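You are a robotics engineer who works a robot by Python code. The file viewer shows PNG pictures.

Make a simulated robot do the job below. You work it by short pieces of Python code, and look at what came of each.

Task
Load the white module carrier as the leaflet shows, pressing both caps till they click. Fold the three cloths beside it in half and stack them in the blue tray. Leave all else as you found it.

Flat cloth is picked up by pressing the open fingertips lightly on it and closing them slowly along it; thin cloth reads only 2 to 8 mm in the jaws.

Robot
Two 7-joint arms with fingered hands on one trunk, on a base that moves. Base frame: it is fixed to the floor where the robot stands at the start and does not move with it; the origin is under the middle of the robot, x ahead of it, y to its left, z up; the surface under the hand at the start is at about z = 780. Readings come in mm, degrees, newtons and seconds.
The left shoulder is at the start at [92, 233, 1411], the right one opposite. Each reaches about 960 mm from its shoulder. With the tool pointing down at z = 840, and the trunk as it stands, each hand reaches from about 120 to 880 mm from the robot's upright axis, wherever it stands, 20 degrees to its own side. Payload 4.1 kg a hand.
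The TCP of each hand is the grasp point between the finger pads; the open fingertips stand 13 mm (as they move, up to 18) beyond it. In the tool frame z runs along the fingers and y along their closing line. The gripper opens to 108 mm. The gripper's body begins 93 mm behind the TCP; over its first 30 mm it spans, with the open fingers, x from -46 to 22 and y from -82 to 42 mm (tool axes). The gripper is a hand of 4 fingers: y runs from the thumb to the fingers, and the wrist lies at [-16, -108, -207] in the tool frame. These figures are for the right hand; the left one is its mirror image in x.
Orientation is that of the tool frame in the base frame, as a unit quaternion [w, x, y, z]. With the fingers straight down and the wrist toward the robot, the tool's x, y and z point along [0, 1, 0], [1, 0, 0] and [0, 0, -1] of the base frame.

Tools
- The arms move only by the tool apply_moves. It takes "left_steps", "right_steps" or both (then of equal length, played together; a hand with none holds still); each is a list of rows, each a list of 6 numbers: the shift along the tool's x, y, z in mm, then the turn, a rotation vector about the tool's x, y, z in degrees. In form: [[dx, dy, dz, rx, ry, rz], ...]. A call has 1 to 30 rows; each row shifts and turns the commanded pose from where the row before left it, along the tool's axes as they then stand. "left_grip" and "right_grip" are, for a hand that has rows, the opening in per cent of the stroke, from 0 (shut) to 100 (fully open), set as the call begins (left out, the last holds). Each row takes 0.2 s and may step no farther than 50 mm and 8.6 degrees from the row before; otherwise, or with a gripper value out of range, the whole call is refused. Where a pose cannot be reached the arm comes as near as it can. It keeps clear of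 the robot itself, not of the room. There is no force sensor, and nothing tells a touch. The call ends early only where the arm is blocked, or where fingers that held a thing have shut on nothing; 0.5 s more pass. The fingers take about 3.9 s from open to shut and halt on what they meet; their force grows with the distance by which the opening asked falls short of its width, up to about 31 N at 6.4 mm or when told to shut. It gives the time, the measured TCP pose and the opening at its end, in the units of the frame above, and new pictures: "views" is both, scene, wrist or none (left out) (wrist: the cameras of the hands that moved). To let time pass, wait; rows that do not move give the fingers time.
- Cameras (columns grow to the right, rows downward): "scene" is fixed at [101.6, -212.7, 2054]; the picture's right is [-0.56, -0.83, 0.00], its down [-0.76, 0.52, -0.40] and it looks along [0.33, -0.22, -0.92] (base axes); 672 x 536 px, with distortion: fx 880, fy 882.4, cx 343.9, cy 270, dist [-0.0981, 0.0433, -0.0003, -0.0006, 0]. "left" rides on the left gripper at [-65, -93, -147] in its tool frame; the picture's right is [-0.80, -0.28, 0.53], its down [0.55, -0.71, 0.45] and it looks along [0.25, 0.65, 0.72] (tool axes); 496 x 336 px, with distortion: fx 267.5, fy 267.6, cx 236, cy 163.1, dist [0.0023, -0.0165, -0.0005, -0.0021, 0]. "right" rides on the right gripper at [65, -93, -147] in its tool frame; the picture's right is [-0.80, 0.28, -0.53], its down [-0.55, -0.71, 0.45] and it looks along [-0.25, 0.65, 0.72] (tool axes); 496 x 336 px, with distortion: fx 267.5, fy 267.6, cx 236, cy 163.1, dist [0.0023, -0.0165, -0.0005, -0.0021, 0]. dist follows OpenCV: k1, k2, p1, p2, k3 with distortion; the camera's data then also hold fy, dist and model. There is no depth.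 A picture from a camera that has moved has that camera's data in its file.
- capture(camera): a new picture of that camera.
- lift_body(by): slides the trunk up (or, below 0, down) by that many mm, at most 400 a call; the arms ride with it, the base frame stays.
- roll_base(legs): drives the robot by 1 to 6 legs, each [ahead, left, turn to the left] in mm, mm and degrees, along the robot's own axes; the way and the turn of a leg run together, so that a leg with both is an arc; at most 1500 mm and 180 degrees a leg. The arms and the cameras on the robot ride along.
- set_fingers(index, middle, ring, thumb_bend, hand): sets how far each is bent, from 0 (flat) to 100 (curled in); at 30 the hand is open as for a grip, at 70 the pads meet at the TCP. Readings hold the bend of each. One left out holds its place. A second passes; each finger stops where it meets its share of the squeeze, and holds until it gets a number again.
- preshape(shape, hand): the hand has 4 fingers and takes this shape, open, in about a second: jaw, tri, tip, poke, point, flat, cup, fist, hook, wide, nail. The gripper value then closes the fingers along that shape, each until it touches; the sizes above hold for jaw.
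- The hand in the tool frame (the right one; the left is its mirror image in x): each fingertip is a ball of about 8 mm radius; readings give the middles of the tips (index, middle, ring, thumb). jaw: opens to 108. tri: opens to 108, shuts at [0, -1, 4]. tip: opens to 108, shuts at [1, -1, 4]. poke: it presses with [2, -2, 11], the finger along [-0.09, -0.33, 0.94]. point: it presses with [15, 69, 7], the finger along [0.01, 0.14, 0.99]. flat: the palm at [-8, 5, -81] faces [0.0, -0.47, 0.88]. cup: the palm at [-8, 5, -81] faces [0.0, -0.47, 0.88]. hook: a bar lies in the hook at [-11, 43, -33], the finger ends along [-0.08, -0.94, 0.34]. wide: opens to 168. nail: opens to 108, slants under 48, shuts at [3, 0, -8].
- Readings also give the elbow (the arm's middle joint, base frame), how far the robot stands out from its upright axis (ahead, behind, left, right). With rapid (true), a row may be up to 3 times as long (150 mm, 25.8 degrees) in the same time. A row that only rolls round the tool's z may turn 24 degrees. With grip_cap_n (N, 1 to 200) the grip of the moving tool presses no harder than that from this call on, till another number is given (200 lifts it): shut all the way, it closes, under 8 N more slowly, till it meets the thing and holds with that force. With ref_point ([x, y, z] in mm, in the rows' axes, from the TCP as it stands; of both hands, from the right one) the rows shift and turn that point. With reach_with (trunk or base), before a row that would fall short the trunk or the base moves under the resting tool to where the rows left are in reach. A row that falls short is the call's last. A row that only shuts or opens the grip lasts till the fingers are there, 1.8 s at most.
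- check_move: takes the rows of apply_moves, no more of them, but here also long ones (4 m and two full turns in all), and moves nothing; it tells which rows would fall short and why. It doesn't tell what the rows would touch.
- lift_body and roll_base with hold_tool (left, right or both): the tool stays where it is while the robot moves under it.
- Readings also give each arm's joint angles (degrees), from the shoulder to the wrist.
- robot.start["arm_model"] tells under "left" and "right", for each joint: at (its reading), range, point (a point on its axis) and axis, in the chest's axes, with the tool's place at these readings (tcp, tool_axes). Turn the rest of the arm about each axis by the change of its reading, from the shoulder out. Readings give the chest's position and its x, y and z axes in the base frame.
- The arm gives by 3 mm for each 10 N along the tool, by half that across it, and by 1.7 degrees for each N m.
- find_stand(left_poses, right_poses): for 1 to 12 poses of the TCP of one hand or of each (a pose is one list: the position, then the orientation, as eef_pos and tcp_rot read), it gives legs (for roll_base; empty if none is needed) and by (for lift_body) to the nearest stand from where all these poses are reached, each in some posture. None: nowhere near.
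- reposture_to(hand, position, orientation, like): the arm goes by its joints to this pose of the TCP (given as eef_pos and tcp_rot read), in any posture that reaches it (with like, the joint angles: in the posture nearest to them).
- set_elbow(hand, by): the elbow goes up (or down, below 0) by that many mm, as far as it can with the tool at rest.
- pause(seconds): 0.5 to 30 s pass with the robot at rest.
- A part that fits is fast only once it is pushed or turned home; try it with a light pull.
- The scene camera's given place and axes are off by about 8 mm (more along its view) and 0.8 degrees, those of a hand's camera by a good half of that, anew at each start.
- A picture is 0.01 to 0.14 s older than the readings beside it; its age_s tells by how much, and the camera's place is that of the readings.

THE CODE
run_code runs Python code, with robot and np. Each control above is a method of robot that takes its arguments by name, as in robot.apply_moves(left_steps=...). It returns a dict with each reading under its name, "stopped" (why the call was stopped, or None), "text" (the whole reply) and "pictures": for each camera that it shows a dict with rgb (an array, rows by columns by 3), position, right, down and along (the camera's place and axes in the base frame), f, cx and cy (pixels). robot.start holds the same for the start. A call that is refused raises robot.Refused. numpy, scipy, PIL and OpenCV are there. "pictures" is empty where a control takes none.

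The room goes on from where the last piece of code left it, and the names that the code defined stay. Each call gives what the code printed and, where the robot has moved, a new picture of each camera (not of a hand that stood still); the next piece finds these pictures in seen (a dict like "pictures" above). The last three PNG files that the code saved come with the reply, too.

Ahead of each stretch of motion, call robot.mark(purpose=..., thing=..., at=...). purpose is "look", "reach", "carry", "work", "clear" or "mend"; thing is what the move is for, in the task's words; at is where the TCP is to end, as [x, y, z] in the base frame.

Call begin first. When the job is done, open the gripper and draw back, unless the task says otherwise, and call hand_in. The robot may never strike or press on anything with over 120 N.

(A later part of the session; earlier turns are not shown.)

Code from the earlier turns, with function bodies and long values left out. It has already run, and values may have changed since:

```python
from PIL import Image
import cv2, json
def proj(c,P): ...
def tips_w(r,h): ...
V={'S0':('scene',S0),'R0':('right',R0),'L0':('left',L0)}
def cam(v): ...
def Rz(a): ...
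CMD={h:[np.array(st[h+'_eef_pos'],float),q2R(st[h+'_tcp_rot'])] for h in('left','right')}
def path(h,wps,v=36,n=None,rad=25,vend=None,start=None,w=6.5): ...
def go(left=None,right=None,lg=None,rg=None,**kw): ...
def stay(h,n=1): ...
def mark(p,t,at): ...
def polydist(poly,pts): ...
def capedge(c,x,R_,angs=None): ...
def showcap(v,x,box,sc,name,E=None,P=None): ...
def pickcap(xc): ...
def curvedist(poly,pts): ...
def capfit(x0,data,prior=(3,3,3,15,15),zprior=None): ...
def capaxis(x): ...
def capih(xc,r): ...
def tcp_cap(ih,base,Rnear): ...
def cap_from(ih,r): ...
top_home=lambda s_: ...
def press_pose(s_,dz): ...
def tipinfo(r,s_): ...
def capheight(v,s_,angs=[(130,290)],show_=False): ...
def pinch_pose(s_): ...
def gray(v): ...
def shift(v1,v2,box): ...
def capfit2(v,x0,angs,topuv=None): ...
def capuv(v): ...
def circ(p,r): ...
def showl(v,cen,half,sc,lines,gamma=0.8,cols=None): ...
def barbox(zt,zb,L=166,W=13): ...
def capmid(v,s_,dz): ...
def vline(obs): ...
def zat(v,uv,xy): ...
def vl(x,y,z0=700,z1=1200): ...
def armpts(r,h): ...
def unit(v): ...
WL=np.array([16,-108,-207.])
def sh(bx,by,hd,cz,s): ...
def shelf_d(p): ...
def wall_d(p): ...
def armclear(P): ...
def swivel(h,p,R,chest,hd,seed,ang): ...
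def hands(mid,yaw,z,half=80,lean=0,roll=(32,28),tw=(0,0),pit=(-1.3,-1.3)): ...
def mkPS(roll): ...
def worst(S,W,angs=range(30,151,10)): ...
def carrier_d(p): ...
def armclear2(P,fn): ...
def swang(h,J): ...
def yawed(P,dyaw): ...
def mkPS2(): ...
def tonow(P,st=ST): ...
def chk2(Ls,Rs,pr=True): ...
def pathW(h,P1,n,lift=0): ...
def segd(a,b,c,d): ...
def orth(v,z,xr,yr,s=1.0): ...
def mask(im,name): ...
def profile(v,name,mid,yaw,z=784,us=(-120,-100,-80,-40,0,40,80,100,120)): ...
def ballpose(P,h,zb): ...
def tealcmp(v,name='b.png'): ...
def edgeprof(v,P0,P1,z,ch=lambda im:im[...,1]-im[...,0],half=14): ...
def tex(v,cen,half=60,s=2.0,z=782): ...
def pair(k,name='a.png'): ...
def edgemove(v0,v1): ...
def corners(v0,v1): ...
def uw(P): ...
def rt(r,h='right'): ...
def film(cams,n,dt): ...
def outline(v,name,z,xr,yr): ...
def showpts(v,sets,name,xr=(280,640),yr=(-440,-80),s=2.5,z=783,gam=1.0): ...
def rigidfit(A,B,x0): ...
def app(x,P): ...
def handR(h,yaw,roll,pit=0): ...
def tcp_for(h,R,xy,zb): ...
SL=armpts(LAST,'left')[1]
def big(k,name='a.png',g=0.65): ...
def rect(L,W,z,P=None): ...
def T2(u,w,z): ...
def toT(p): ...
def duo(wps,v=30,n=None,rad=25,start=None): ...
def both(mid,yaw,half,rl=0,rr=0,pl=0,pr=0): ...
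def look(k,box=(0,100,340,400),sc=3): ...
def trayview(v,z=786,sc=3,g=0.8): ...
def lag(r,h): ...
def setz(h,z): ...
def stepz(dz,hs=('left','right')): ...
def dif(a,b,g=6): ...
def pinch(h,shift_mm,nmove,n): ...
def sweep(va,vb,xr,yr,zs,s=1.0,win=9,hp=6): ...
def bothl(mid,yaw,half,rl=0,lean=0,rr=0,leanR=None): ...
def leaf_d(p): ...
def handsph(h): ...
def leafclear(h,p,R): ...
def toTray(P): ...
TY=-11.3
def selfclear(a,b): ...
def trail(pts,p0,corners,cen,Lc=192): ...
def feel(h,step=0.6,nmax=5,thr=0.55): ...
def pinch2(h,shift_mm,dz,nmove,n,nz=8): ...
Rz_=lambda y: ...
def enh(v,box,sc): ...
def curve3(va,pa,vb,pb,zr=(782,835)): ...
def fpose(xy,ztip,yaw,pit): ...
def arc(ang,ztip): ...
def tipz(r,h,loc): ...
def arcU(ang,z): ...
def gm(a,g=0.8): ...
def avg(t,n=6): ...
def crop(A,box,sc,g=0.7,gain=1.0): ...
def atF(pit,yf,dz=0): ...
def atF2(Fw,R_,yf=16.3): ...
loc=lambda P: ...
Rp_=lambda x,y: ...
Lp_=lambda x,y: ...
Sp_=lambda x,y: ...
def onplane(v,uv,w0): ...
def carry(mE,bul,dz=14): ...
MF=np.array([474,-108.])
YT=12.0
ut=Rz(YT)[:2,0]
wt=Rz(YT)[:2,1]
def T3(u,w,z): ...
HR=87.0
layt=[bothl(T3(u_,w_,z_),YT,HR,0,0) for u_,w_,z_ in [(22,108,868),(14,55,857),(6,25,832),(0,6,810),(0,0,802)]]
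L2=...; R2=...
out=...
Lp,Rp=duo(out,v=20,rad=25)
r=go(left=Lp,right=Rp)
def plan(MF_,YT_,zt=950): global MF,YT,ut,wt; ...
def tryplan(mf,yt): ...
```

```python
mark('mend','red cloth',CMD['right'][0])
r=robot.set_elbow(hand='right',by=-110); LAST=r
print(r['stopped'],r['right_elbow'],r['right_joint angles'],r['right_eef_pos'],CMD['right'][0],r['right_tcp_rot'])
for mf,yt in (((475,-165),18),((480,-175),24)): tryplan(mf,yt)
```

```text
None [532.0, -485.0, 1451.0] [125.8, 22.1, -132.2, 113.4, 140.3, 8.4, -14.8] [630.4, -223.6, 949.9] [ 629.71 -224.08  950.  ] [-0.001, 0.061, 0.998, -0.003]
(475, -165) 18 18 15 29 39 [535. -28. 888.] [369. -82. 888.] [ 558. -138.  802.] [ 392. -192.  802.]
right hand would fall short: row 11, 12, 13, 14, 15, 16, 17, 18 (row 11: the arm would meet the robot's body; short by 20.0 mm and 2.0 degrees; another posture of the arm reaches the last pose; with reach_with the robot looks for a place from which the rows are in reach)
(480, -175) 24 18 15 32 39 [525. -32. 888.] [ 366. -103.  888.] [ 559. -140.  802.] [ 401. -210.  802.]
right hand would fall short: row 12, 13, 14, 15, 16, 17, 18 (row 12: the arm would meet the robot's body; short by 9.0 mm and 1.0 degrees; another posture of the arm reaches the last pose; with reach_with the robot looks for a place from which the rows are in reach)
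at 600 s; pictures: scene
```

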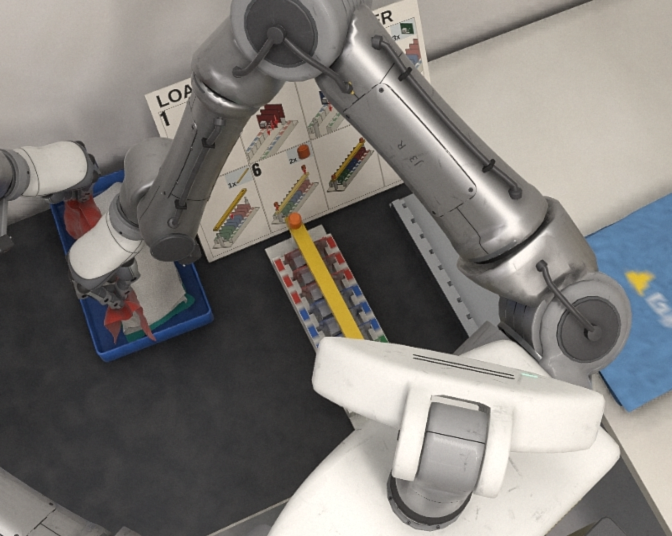

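```python
def plan(MF_,YT_,via,rr=0,lr=0,zt=950,bul=(-10,-45)):
    global MF,YT,ut,wt
    MF=np.array(MF_,float); YT=YT_; ut=Rz(YT)[:2,0]; wt=Rz(YT)[:2,1]
    a=T2(*via); e=T3(12,112,888); f=lambda s,z: np.r_[a[:2]+(e[:2]-a[:2])*s+np.array(bul)*np.sin(np.pi*s),z]
    out=[bothl(a,TY+4,HR,15,0,rr,lr),bothl(f(0.4,zt),TY+4+(YT-TY-4)*0.5,HR,7,0,rr*0.5,lr*0.5),bothl(f(0.72,zt-8),YT,HR,1,0),bothl(f(0.92,915),YT,HR,0,0),bothl(e,YT,HR,0,0)]
    Lp,Rp=duo(out,v=27,rad=30)
    layt=[bothl(T3(u_,w_,z_),YT,HR,0,0) for u_,w_,z_ in [(11,98,868),(8,52,857),(4,24,832),(0,6,810),(0,0,802)]]
    L2,R2=duo(layt,v=13,rad=14,start=(Lp[-1],Rp[-1]))
    return Lp,Rp,L2,R2
def tryplan(*a,**k):
    Lp,Rp,L2,R2=plan(*a,**k)
    kk=30-len(Lp); idx=np.unique(np.linspace(1,len(L2)-1,min(kk,len(L2)-1)).round().astype(int))
    try: t=chk2(Lp+[L2[i] for i in idx],Rp+[R2[i] for i in idx],pr=False)
    except Exception as e: t=str(e)
    print(a,k,len(Lp),min(round(worst(SL,x[0]+x[1]@WL)) for x in Lp+L2),round(min(selfclear(x,y) for x,y in zip(Lp+L2,Rp+R2))),t[:90]); return Lp,Rp,L2,R2
for via in ((-60,70,950),(-40,110,945),(-10,120,945)):
    for rr,lr in ((0,0),(10,0),(-10,0),(0,10),(0,-10)):
        tryplan((478,-168),20,via,rr=rr,lr=lr)
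```

```text
((478, -168), 20, (-60, 70, 950)) {'rr': 0, 'lr': 0} 18 29 39 right hand would fall short: row 12, 13, 14, 15, 16, 17, 18 (row 12: the arm would meet th
((478, -168), 20, (-60, 70, 950)) {'rr': 10, 'lr': 0} 18 29 40 right hand would fall short: row 3, 13, 14, 15, 16, 17, 18 (row 3: the arm would meet the 
((478, -168), 20, (-60, 70, 950)) {'rr': -10, 'lr': 0} 18 29 37 right hand would fall short: row 11, 13, 14, 15, 16, 17, 18 (row 11: the arm would meet th
((478, -168), 20, (-60, 70, 950)) {'rr': 0, 'lr': 10} 18 29 33 right hand would fall short: row 12, 13, 14, 15, 16, 17, 18 (row 12: the arm would meet th
((478, -168), 20, (-60, 70, 950)) {'rr': 0, 'lr': -10} 18 29 40 right hand would fall short: row 12, 13, 14, 15, 16, 17 (row 12: the arm would meet the ro
((478, -168), 20, (-40, 110, 945)) {'rr': 0, 'lr': 0} 19 21 38 right hand would fall short: row 13, 14, 15, 16, 17, 18, 19 (row 13: the arm would meet th
((478, -168), 20, (-40, 110, 945)) {'rr': 10, 'lr': 0} 19 21 39 right hand would fall short: row 4, 15, 16, 17, 18, 19 (row 4: the arm would meet the robo
((478, -168), 20, (-40, 110, 945)) {'rr': -10, 'lr': 0} 19 21 36 every row is in reach
((478, -168), 20, (-40, 110, 945)) {'rr': 0, 'lr': 10} 19 21 33 right hand would fall short: row 13, 14, 15, 16, 17, 18, 19 (row 13: the arm would meet th
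((478, -168), 20, (-40, 110, 945)) {'rr': 0, 'lr': -10} 19 21 39 right hand would fall short: row 13, 14, 15, 16, 17, 18, 19 (row 13: the arm would meet th
((478, -168), 20, (-10, 120, 945)) {'rr': 0, 'lr': 0} 21 18 38 right hand would fall short: row 15, 16, 17, 18, 19, 20, 21 (row 15: the arm would meet th
((478, -168), 20, (-10, 120, 945)) {'rr': 10, 'lr': 0} 21 18 39 right hand would fall short: row 5, 16, 17, 18, 19, 20, 21 (row 5: the arm would meet the 
((478, -168), 20, (-10, 120, 945)) {'rr': -10, 'lr': 0} 21 18 36 every row is in reach
((478, -168), 20, (-10, 120, 945)) {'rr': 0, 'lr': 10} 21 18 33 right hand would fall short: row 15, 16, 17, 18, 19, 20, 21 (row 15: the arm would meet th
((478, -168), 20, (-10, 120, 945)) {'rr': 0, 'lr': -10} 21 18 39 right hand would fall short: row 15, 16, 17, 18, 19, 20, 21 (row 15: the arm would meet th
at 600 s; pictures: scene
```

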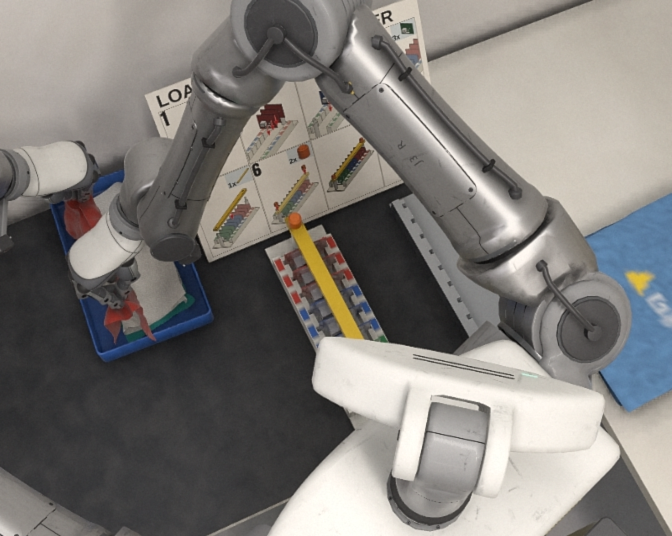

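```python
for via,rr,lr in (((-50,90,948),-14,0),((-50,90,948),-14,-8),((-50,75,948),-16,-8),((-45,100,946),-12,-5),((-45,100,946),-16,0),((-55,60,948),-18,-10)):
    tryplan((478,-168),20,via,rr=rr,lr=lr,bul=(-10,-55))
```

```text
((478, -168), 20, (-50, 90, 948)) {'rr': -14, 'lr': 0, 'bul': (-10, -55)} 19 28 36 every row is in reach
((478, -168), 20, (-50, 90, 948)) {'rr': -14, 'lr': -8, 'bul': (-10, -55)} 19 28 38 every row is in reach
((478, -168), 20, (-50, 75, 948)) {'rr': -16, 'lr': -8, 'bul': (-10, -55)} 19 30 36 right hand would fall short: row 13, 15, 16, 17, 18, 19 (row 13: the arm would meet the ro
((478, -168), 20, (-45, 100, 946)) {'rr': -12, 'lr': -5, 'bul': (-10, -55)} 19 26 38 every row is in reach
((478, -168), 20, (-45, 100, 946)) {'rr': -16, 'lr': 0, 'bul': (-10, -55)} 19 26 35 every row is in reach
((478, -168), 20, (-55, 60, 948)) {'rr': -18, 'lr': -10, 'bul': (-10, -55)} 20 33 35 right hand would fall short: row 14, 15, 16, 17, 18, 19, 20 (row 14: the arm would meet th
at 600 s; pictures: scene
```

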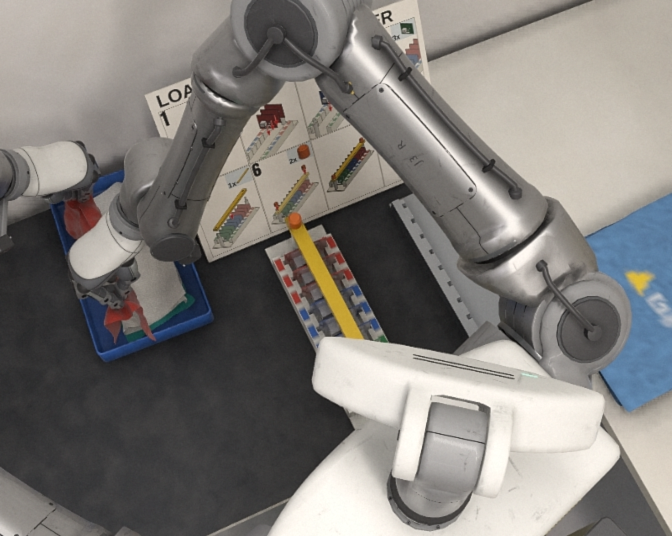

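```python
Lp,Rp,L2,R2=tryplan((478,-168),20,(-45,100,946),rr=-14,lr=-3,bul=(-10,-55))
mark('mend','red cloth',Rp[-1][0])
r=go(left=Lp,right=Rp)
print(r['stopped'],r['left_elbow'],r['right_elbow'],r['left_fingertips'])
look(213,box=(0,300,300,536),sc=3.4)
```

```text
((478, -168), 20, (-45, 100, 946)) {'rr': -14, 'lr': -3, 'bul': (-10, -55)} 19 26 37 every row is in reach
left t 604.9 pos [533.  -29.2 887.9] err [ 0.28 -0.31 -0.1 ] roterr [ 0.05  0.36 -0.15] w 0.0 q [  88.   82. -129.  114.  -28.   19.   87.]
right t 604.9 pos [369.3 -88.2 887.7] err [ 0.08  0.21 -0.3 ] roterr [-0.02  0.11 -0.04] w 0.0 q [  90.   10. -102.  119.   45.  -36.   46.]
None [301.0, 230.0, 1312.0] [587.0, -462.0, 1211.0] [[-10.9, 4.2, 5.5], [9.8, 4.1, 7.2], [27.4, 0.1, 0.1], [-2.0, -2.6, 2.8]]
at 605 s; pictures: scene, right, left, s.png, a.png
```

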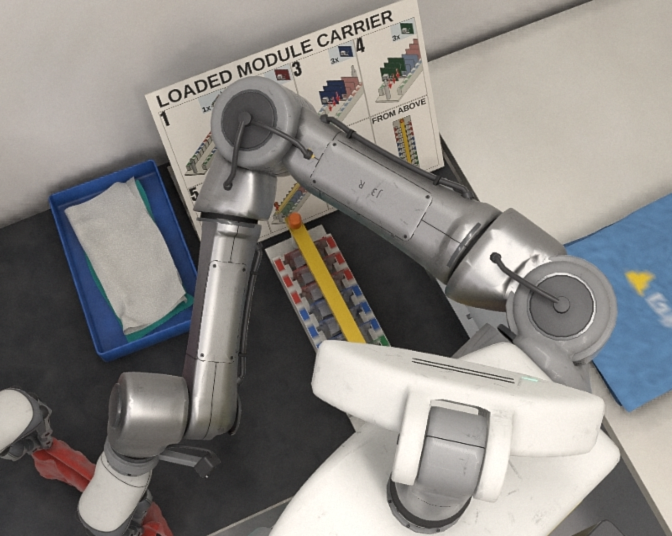

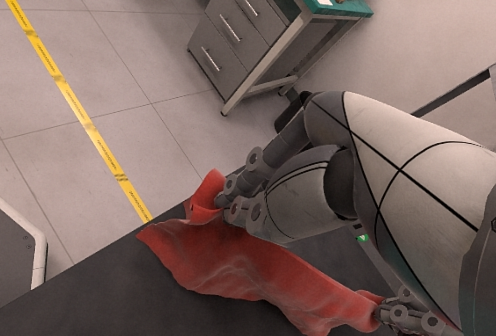

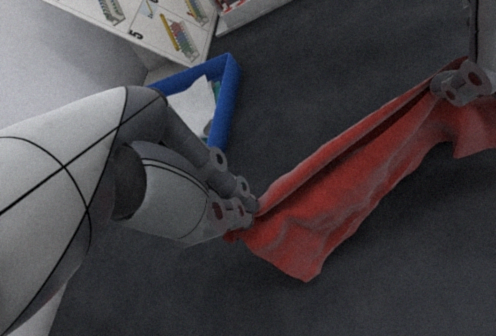

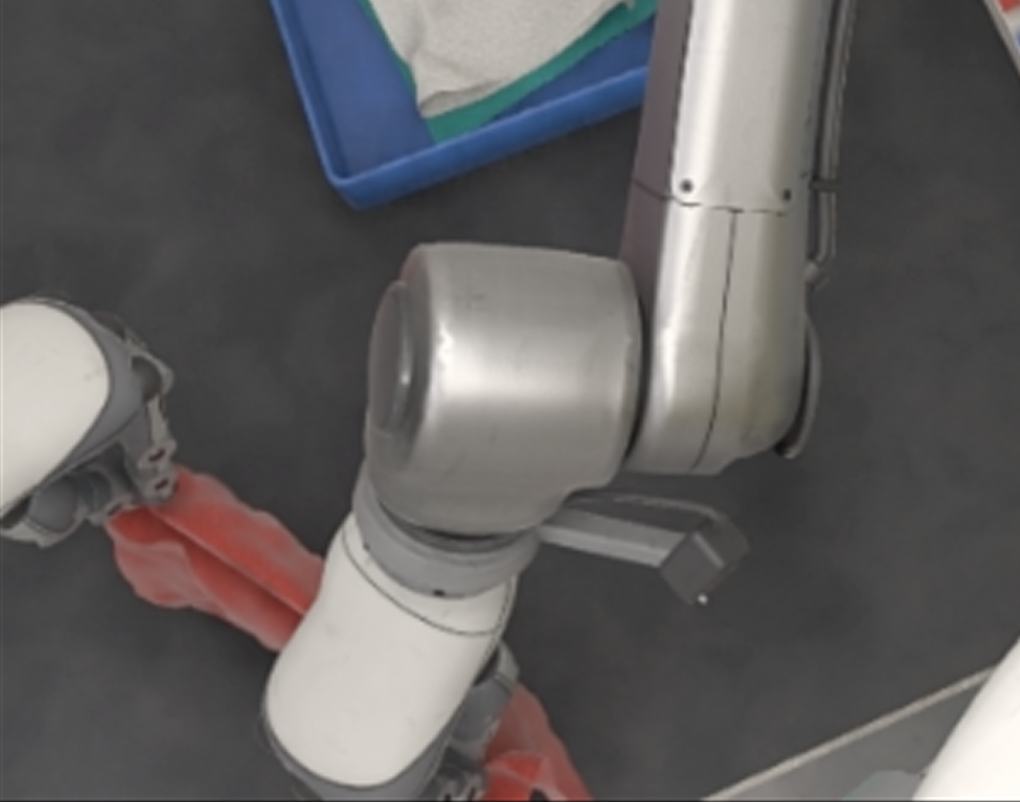

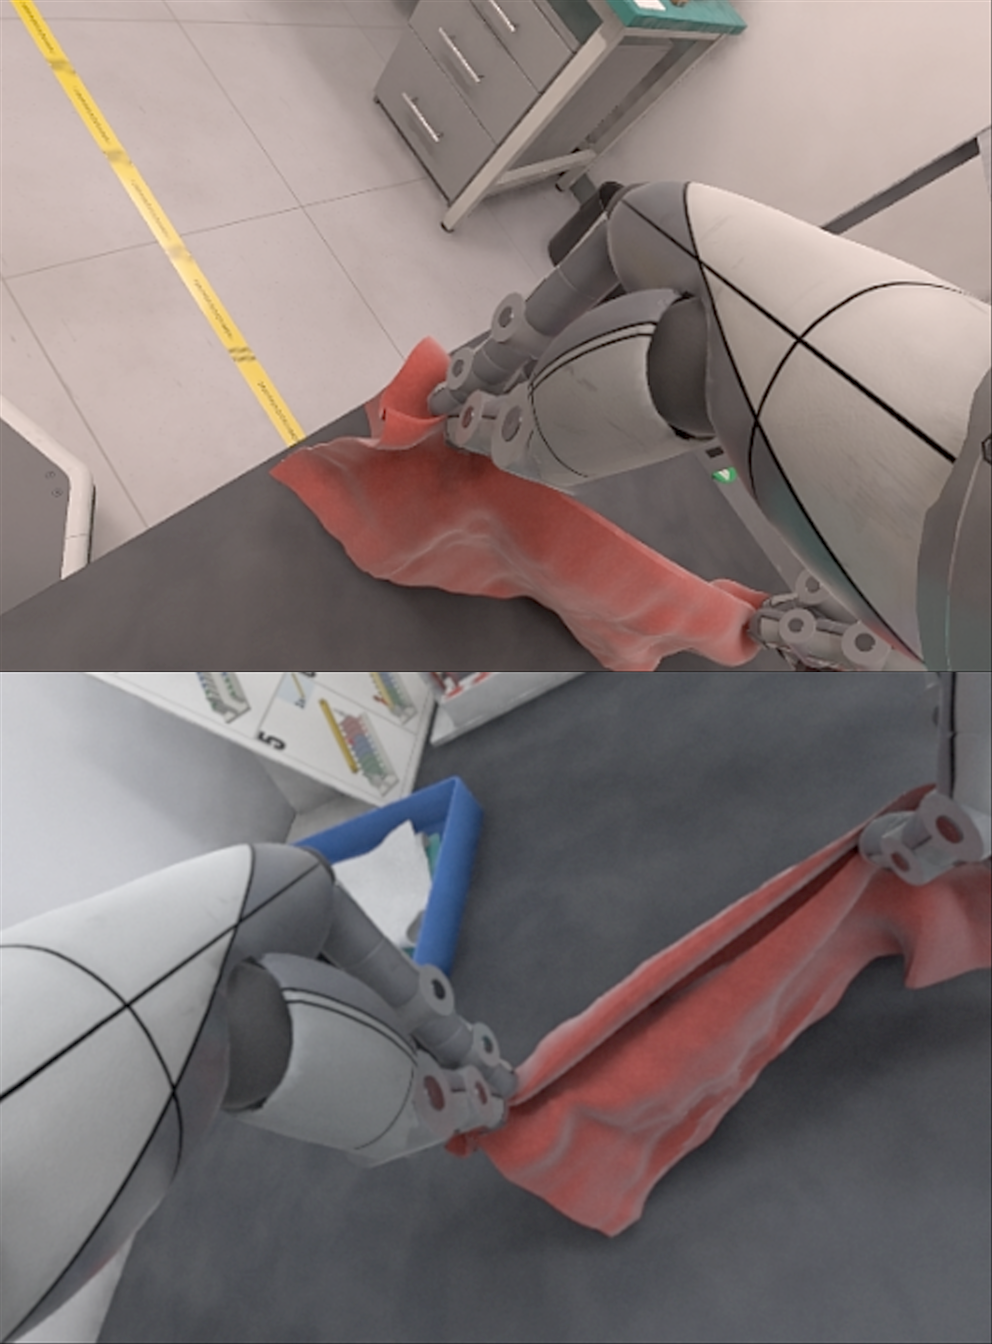

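```python
layt=[bothl(T3(u_,w_,z_),YT,HR,0,0) for u_,w_,z_ in [(11,98,868),(8,54,856),(4,26,831),(0,8,810),(0,0,802)]]
L2,R2=duo(layt,v=12,rad=14); t=chk2(L2,R2)
mark('mend','red cloth',R2[-1][0])
r=go(left=L2,right=R2)
print(r['stopped'],tips_w(r,'left')[:,2],tips_w(r,'right')[:,2])
look(214,box=(0,300,300,536),sc=3.4)
def tview(v,z=784,sc=2.4,g=0.75,ur=(-140,140),wr=(-50,190)):
    c=cam(v); us=np.arange(ur[1],ur[0],-1/sc); ws=np.arange(wr[1],wr[0],-1/sc)
    Wg,Ug=np.meshgrid(ws,us); P=np.stack([MF[0]+Ug*ut[0]+Wg*wt[0],MF[1]+Ug*ut[1]+Wg*wt[1],np.full_like(Ug,z)],-1).reshape(-1,3)
    uv=proj(c,P).reshape(len(us),len(ws),2).astype(np.float32)
    im=cv2.remap(np.asarray(V[v][1]['rgb']).astype(np.float32),uv[...,0],uv[...,1],cv2.INTER_CUBIC)
    im=(np.clip(im/255,0,1)**g*255).astype(np.uint8).copy()
    for w in range(-40,200,20):
        if wr[0]<w<wr[1]:
            cv2.putText(im,str(w),(int((wr[1]-w)*sc)-10,14),0,0.38,(255,255,0),1)
            for u in range(-140,141,20): cv2.drawMarker(im,(int((wr[1]-w)*sc),int((ur[1]-u)*sc)),(255,255,0),0,3,1)
    for u in range(-120,141,20): cv2.putText(im,str(u),(2,int((ur[1]-u)*sc)+4),0,0.38,(255,255,0),1)
    return im
toF=lambda p: np.array([(np.array(p)[:2]-MF)@ut,(np.array(p)[:2]-MF)@wt])
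Image.fromarray(np.hstack([tview(v) for v in ['S214','R214','L214']])).save('b.png')
```

```text
every row is in reach
left t 609.1 pos [ 560.3 -138.5  802.5] err [ 0.55 -0.26  0.5 ] roterr [-0.06  0.34 -0.04] w 0.0 q [  80.   62. -126.  110.  -24.    3.   90.]
right t 609.1 pos [ 396.3 -197.3  801.6] err [ 0.05  0.46 -0.4 ] roterr [-0.02  0.11 -0.04] w 0.0 q [  76.   23. -111.  124.   30.  -34.   40.]
None [796.94 795.36 802.56 799.69] [794.92 799.08 802.05 798.61]
at 609 s; pictures: scene, right, left, s.png, a.png, b.png
```

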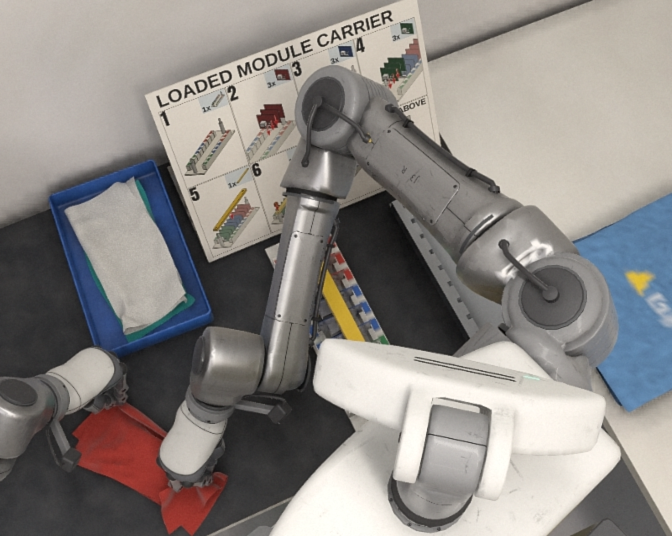

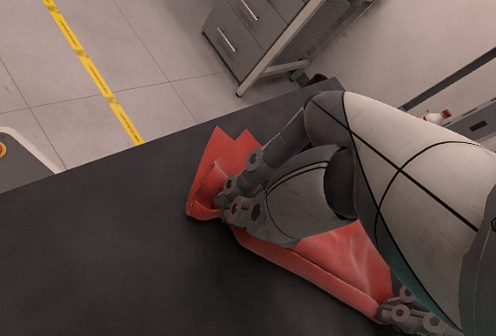

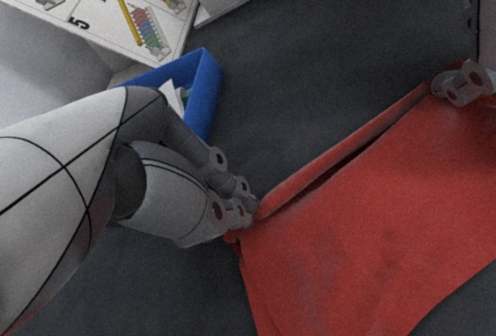

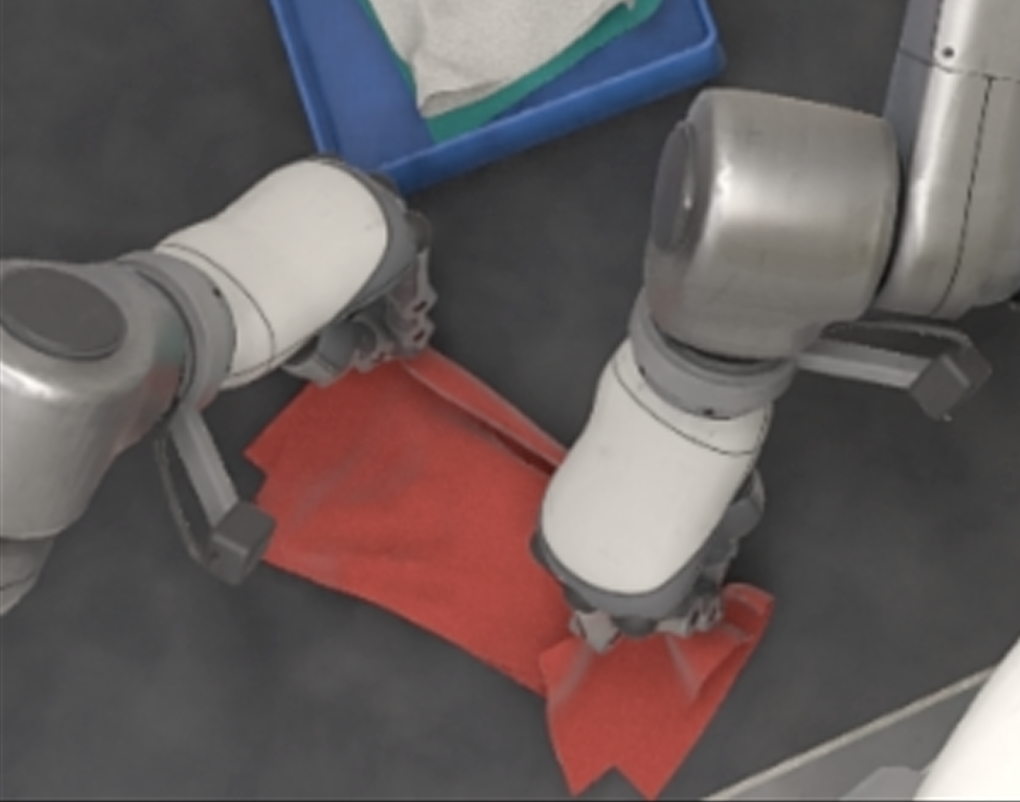

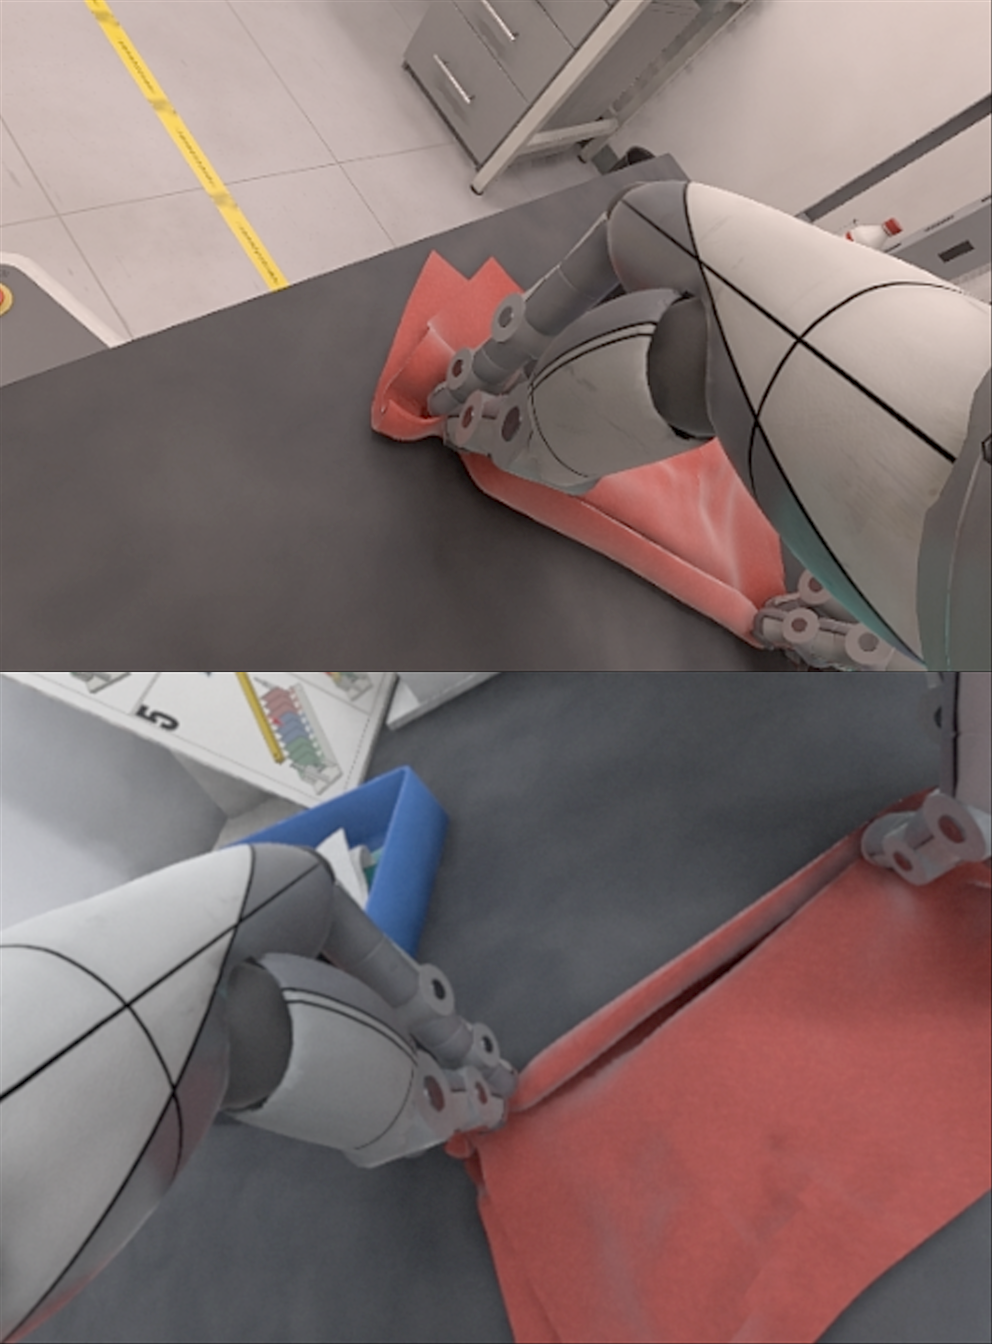

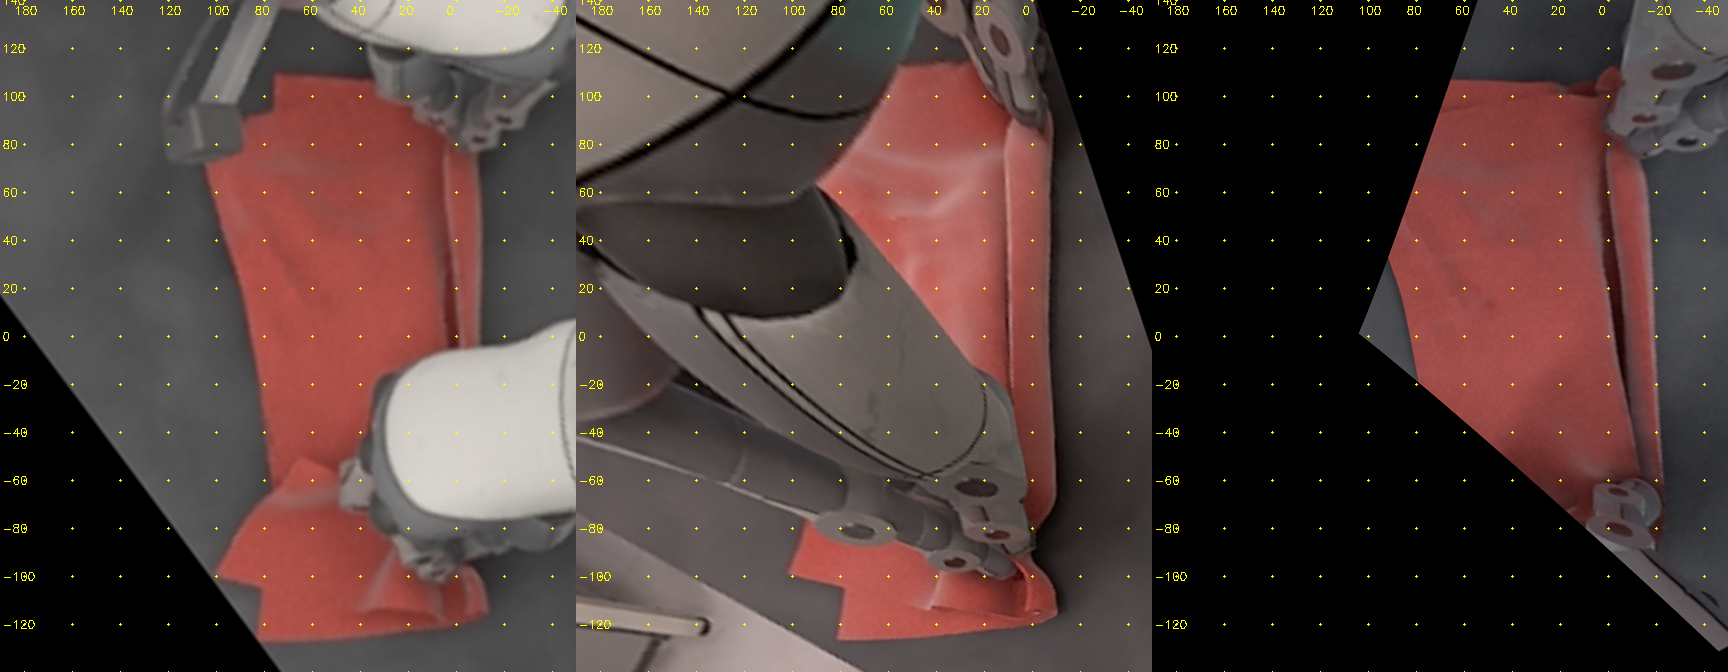

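```python
W=[bothl([471,-205,803],15,HR,0,0),bothl([464,-248,803],11,HR,0,0)]
L2,R2=duo(W,v=11,rad=25); print(len(L2),L2[-1][0],R2[-1][0]); t=chk2(L2,R2)
if t.startswith('every'):
    mark('work','red cloth',R2[-1][0])
    r=go(left=L2,right=R2)
    MF=np.array([464,-248.]); YT=11.; ut=Rz(YT)[:2,0]; wt=Rz(YT)[:2,1]
    look(215,box=(0,300,300,536),sc=3.4)
    Image.fromarray(np.hstack([tview(v) for v in ['S215','R215','L215']])).save('b.png')
```

```text
12 [ 549.4 -231.4  803. ] [ 378.6 -264.6  803. ]
every row is in reach
left t 612.7 pos [ 550.3 -231.1  802.4] err [ 0.9  0.3 -0.6] roterr [-0.25  0.21 -0.25] w 0.0 q [  85.   49. -128.  111.  -22.   -0.   92.]
right t 612.7 pos [ 378.9 -264.6  803.3] err [0.3 0.  0.3] roterr [ 0.32  0.26 -0.25] w 0.0 q [  66.   32. -111.  135.   18.  -45.   47.]
at 613 s; pictures: scene, right, left, s.png, a.png, b.png
```

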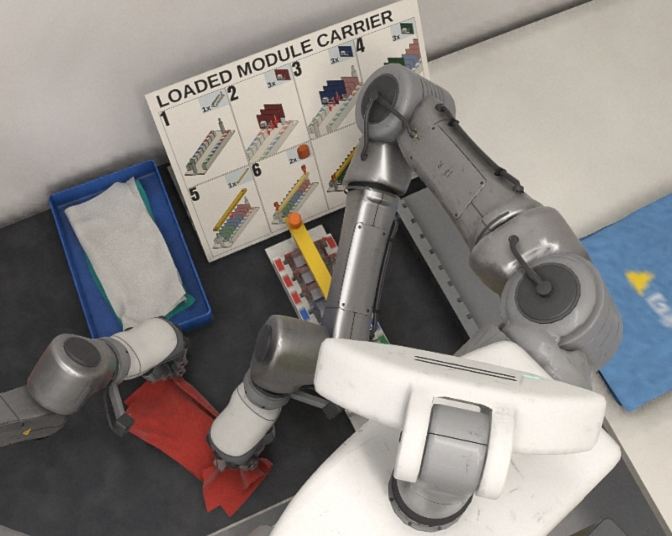

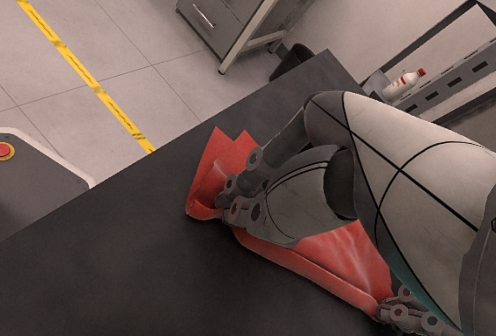

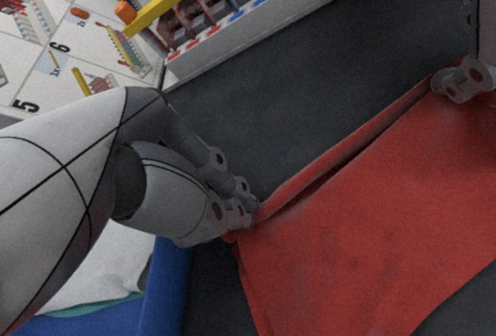

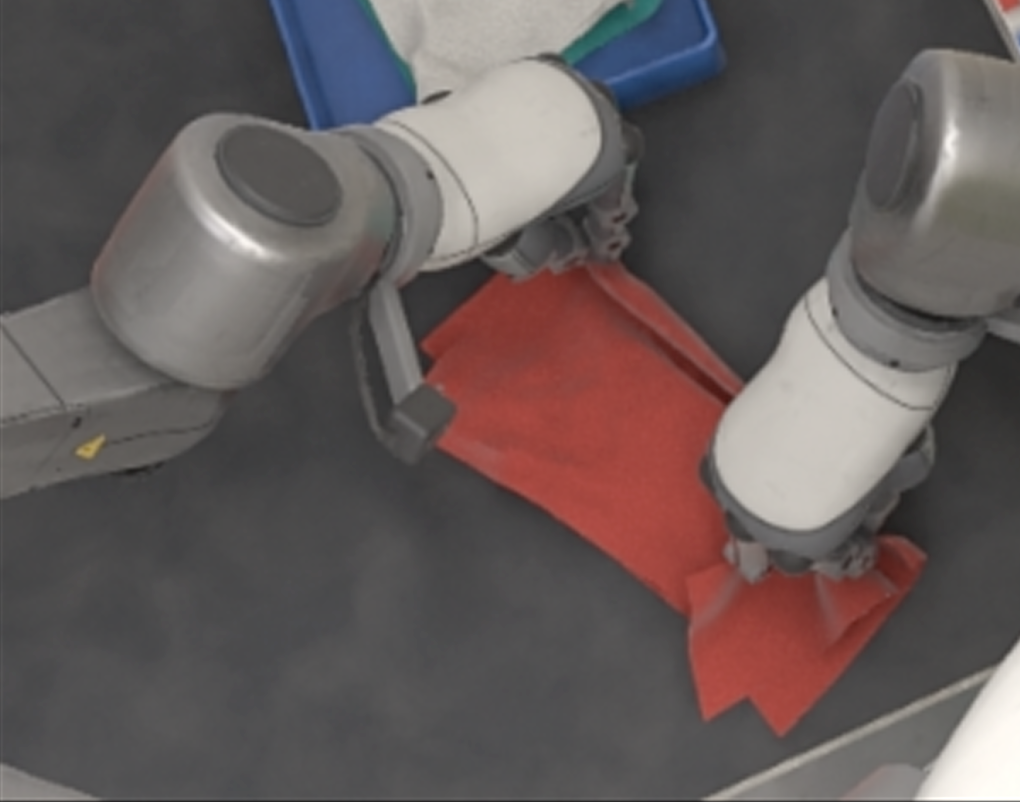

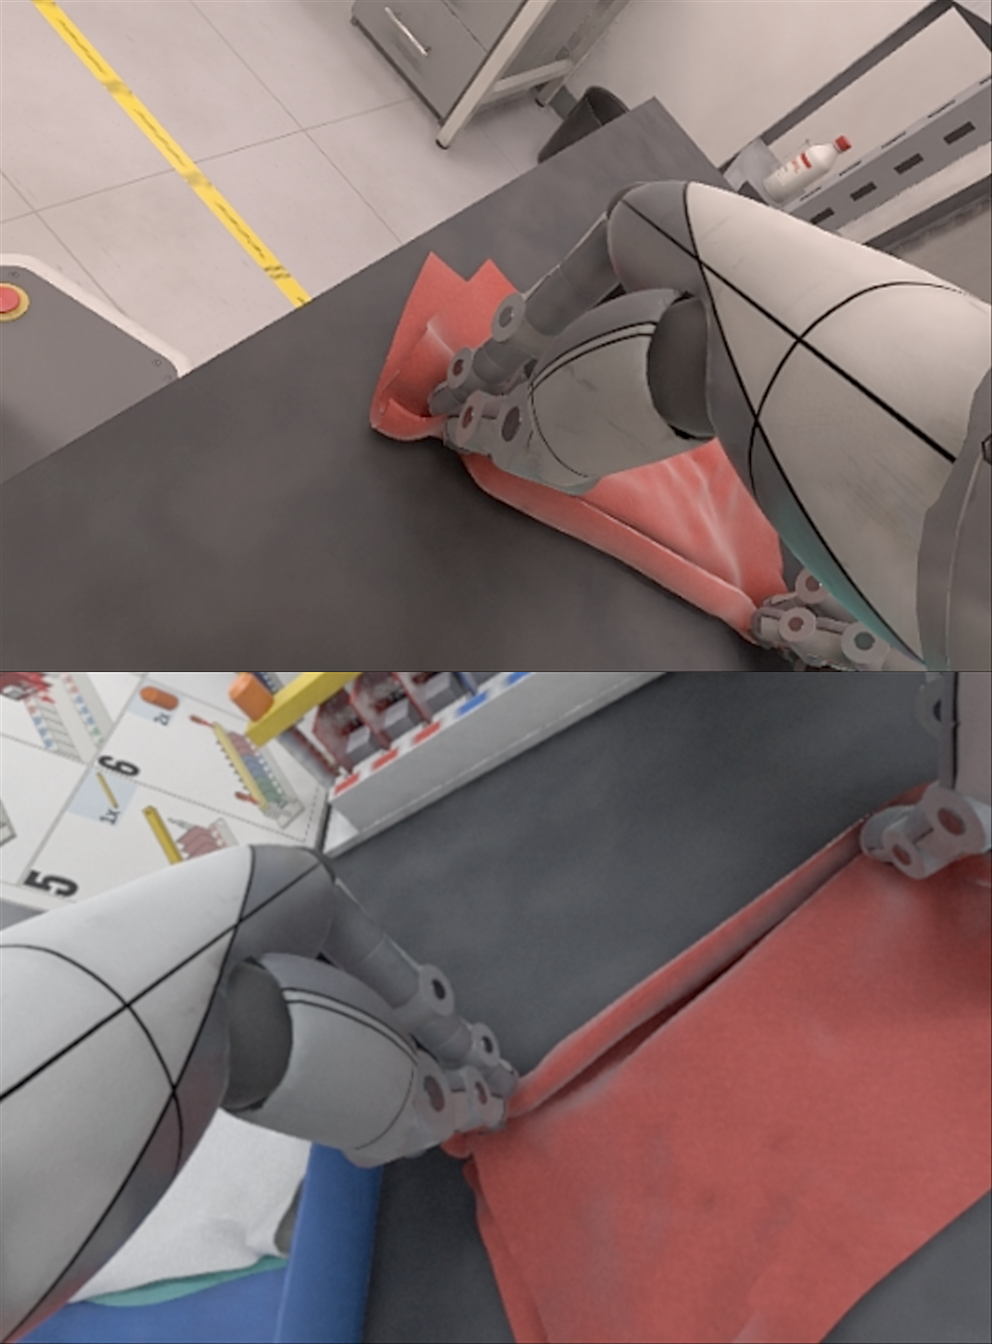

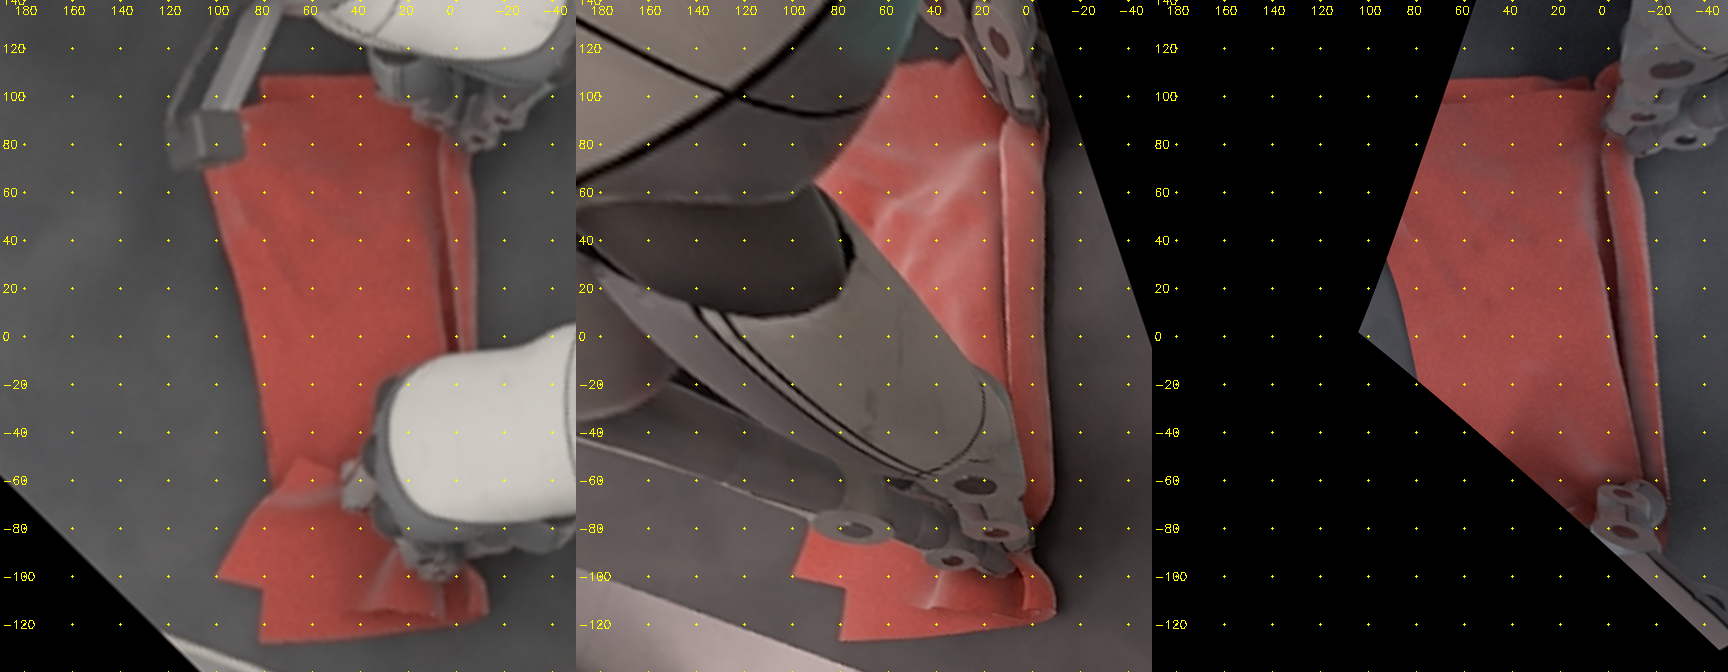

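```python
pr,RR_=CMD['right']
up=pr+np.r_[-10*ut+14*wt,42]
mark('clear','red cloth',up)
r=go(right=stay('right',5)+path('right',[(pr+[0,0,14],RR_),(up,RR_)],v=10,rad=8),rg=34)
print(r['stopped'],r['right_fingertips'])
look(216,box=(60,330,320,536),sc=4)
Image.fromarray(np.hstack([tview(v) for v in ['S216','R216','L216']])).save('b.png')
```

```text
right t 616.4 pos [ 366.4 -252.8  845.3] err [ 0.29 -0.03  0.3 ] roterr [ 0.21  0.25 -0.14] w 38.2 q [  70.   30. -108.  140.   22.  -50.   50.]
None [[8.4, 26.1, 3.8], [-10.0, 25.9, 4.0], [-27.9, 27.0, -0.3], [-1.6, -27.5, 3.9]]
at 616 s; pictures: scene, right, s.png, a.png, b.png
```

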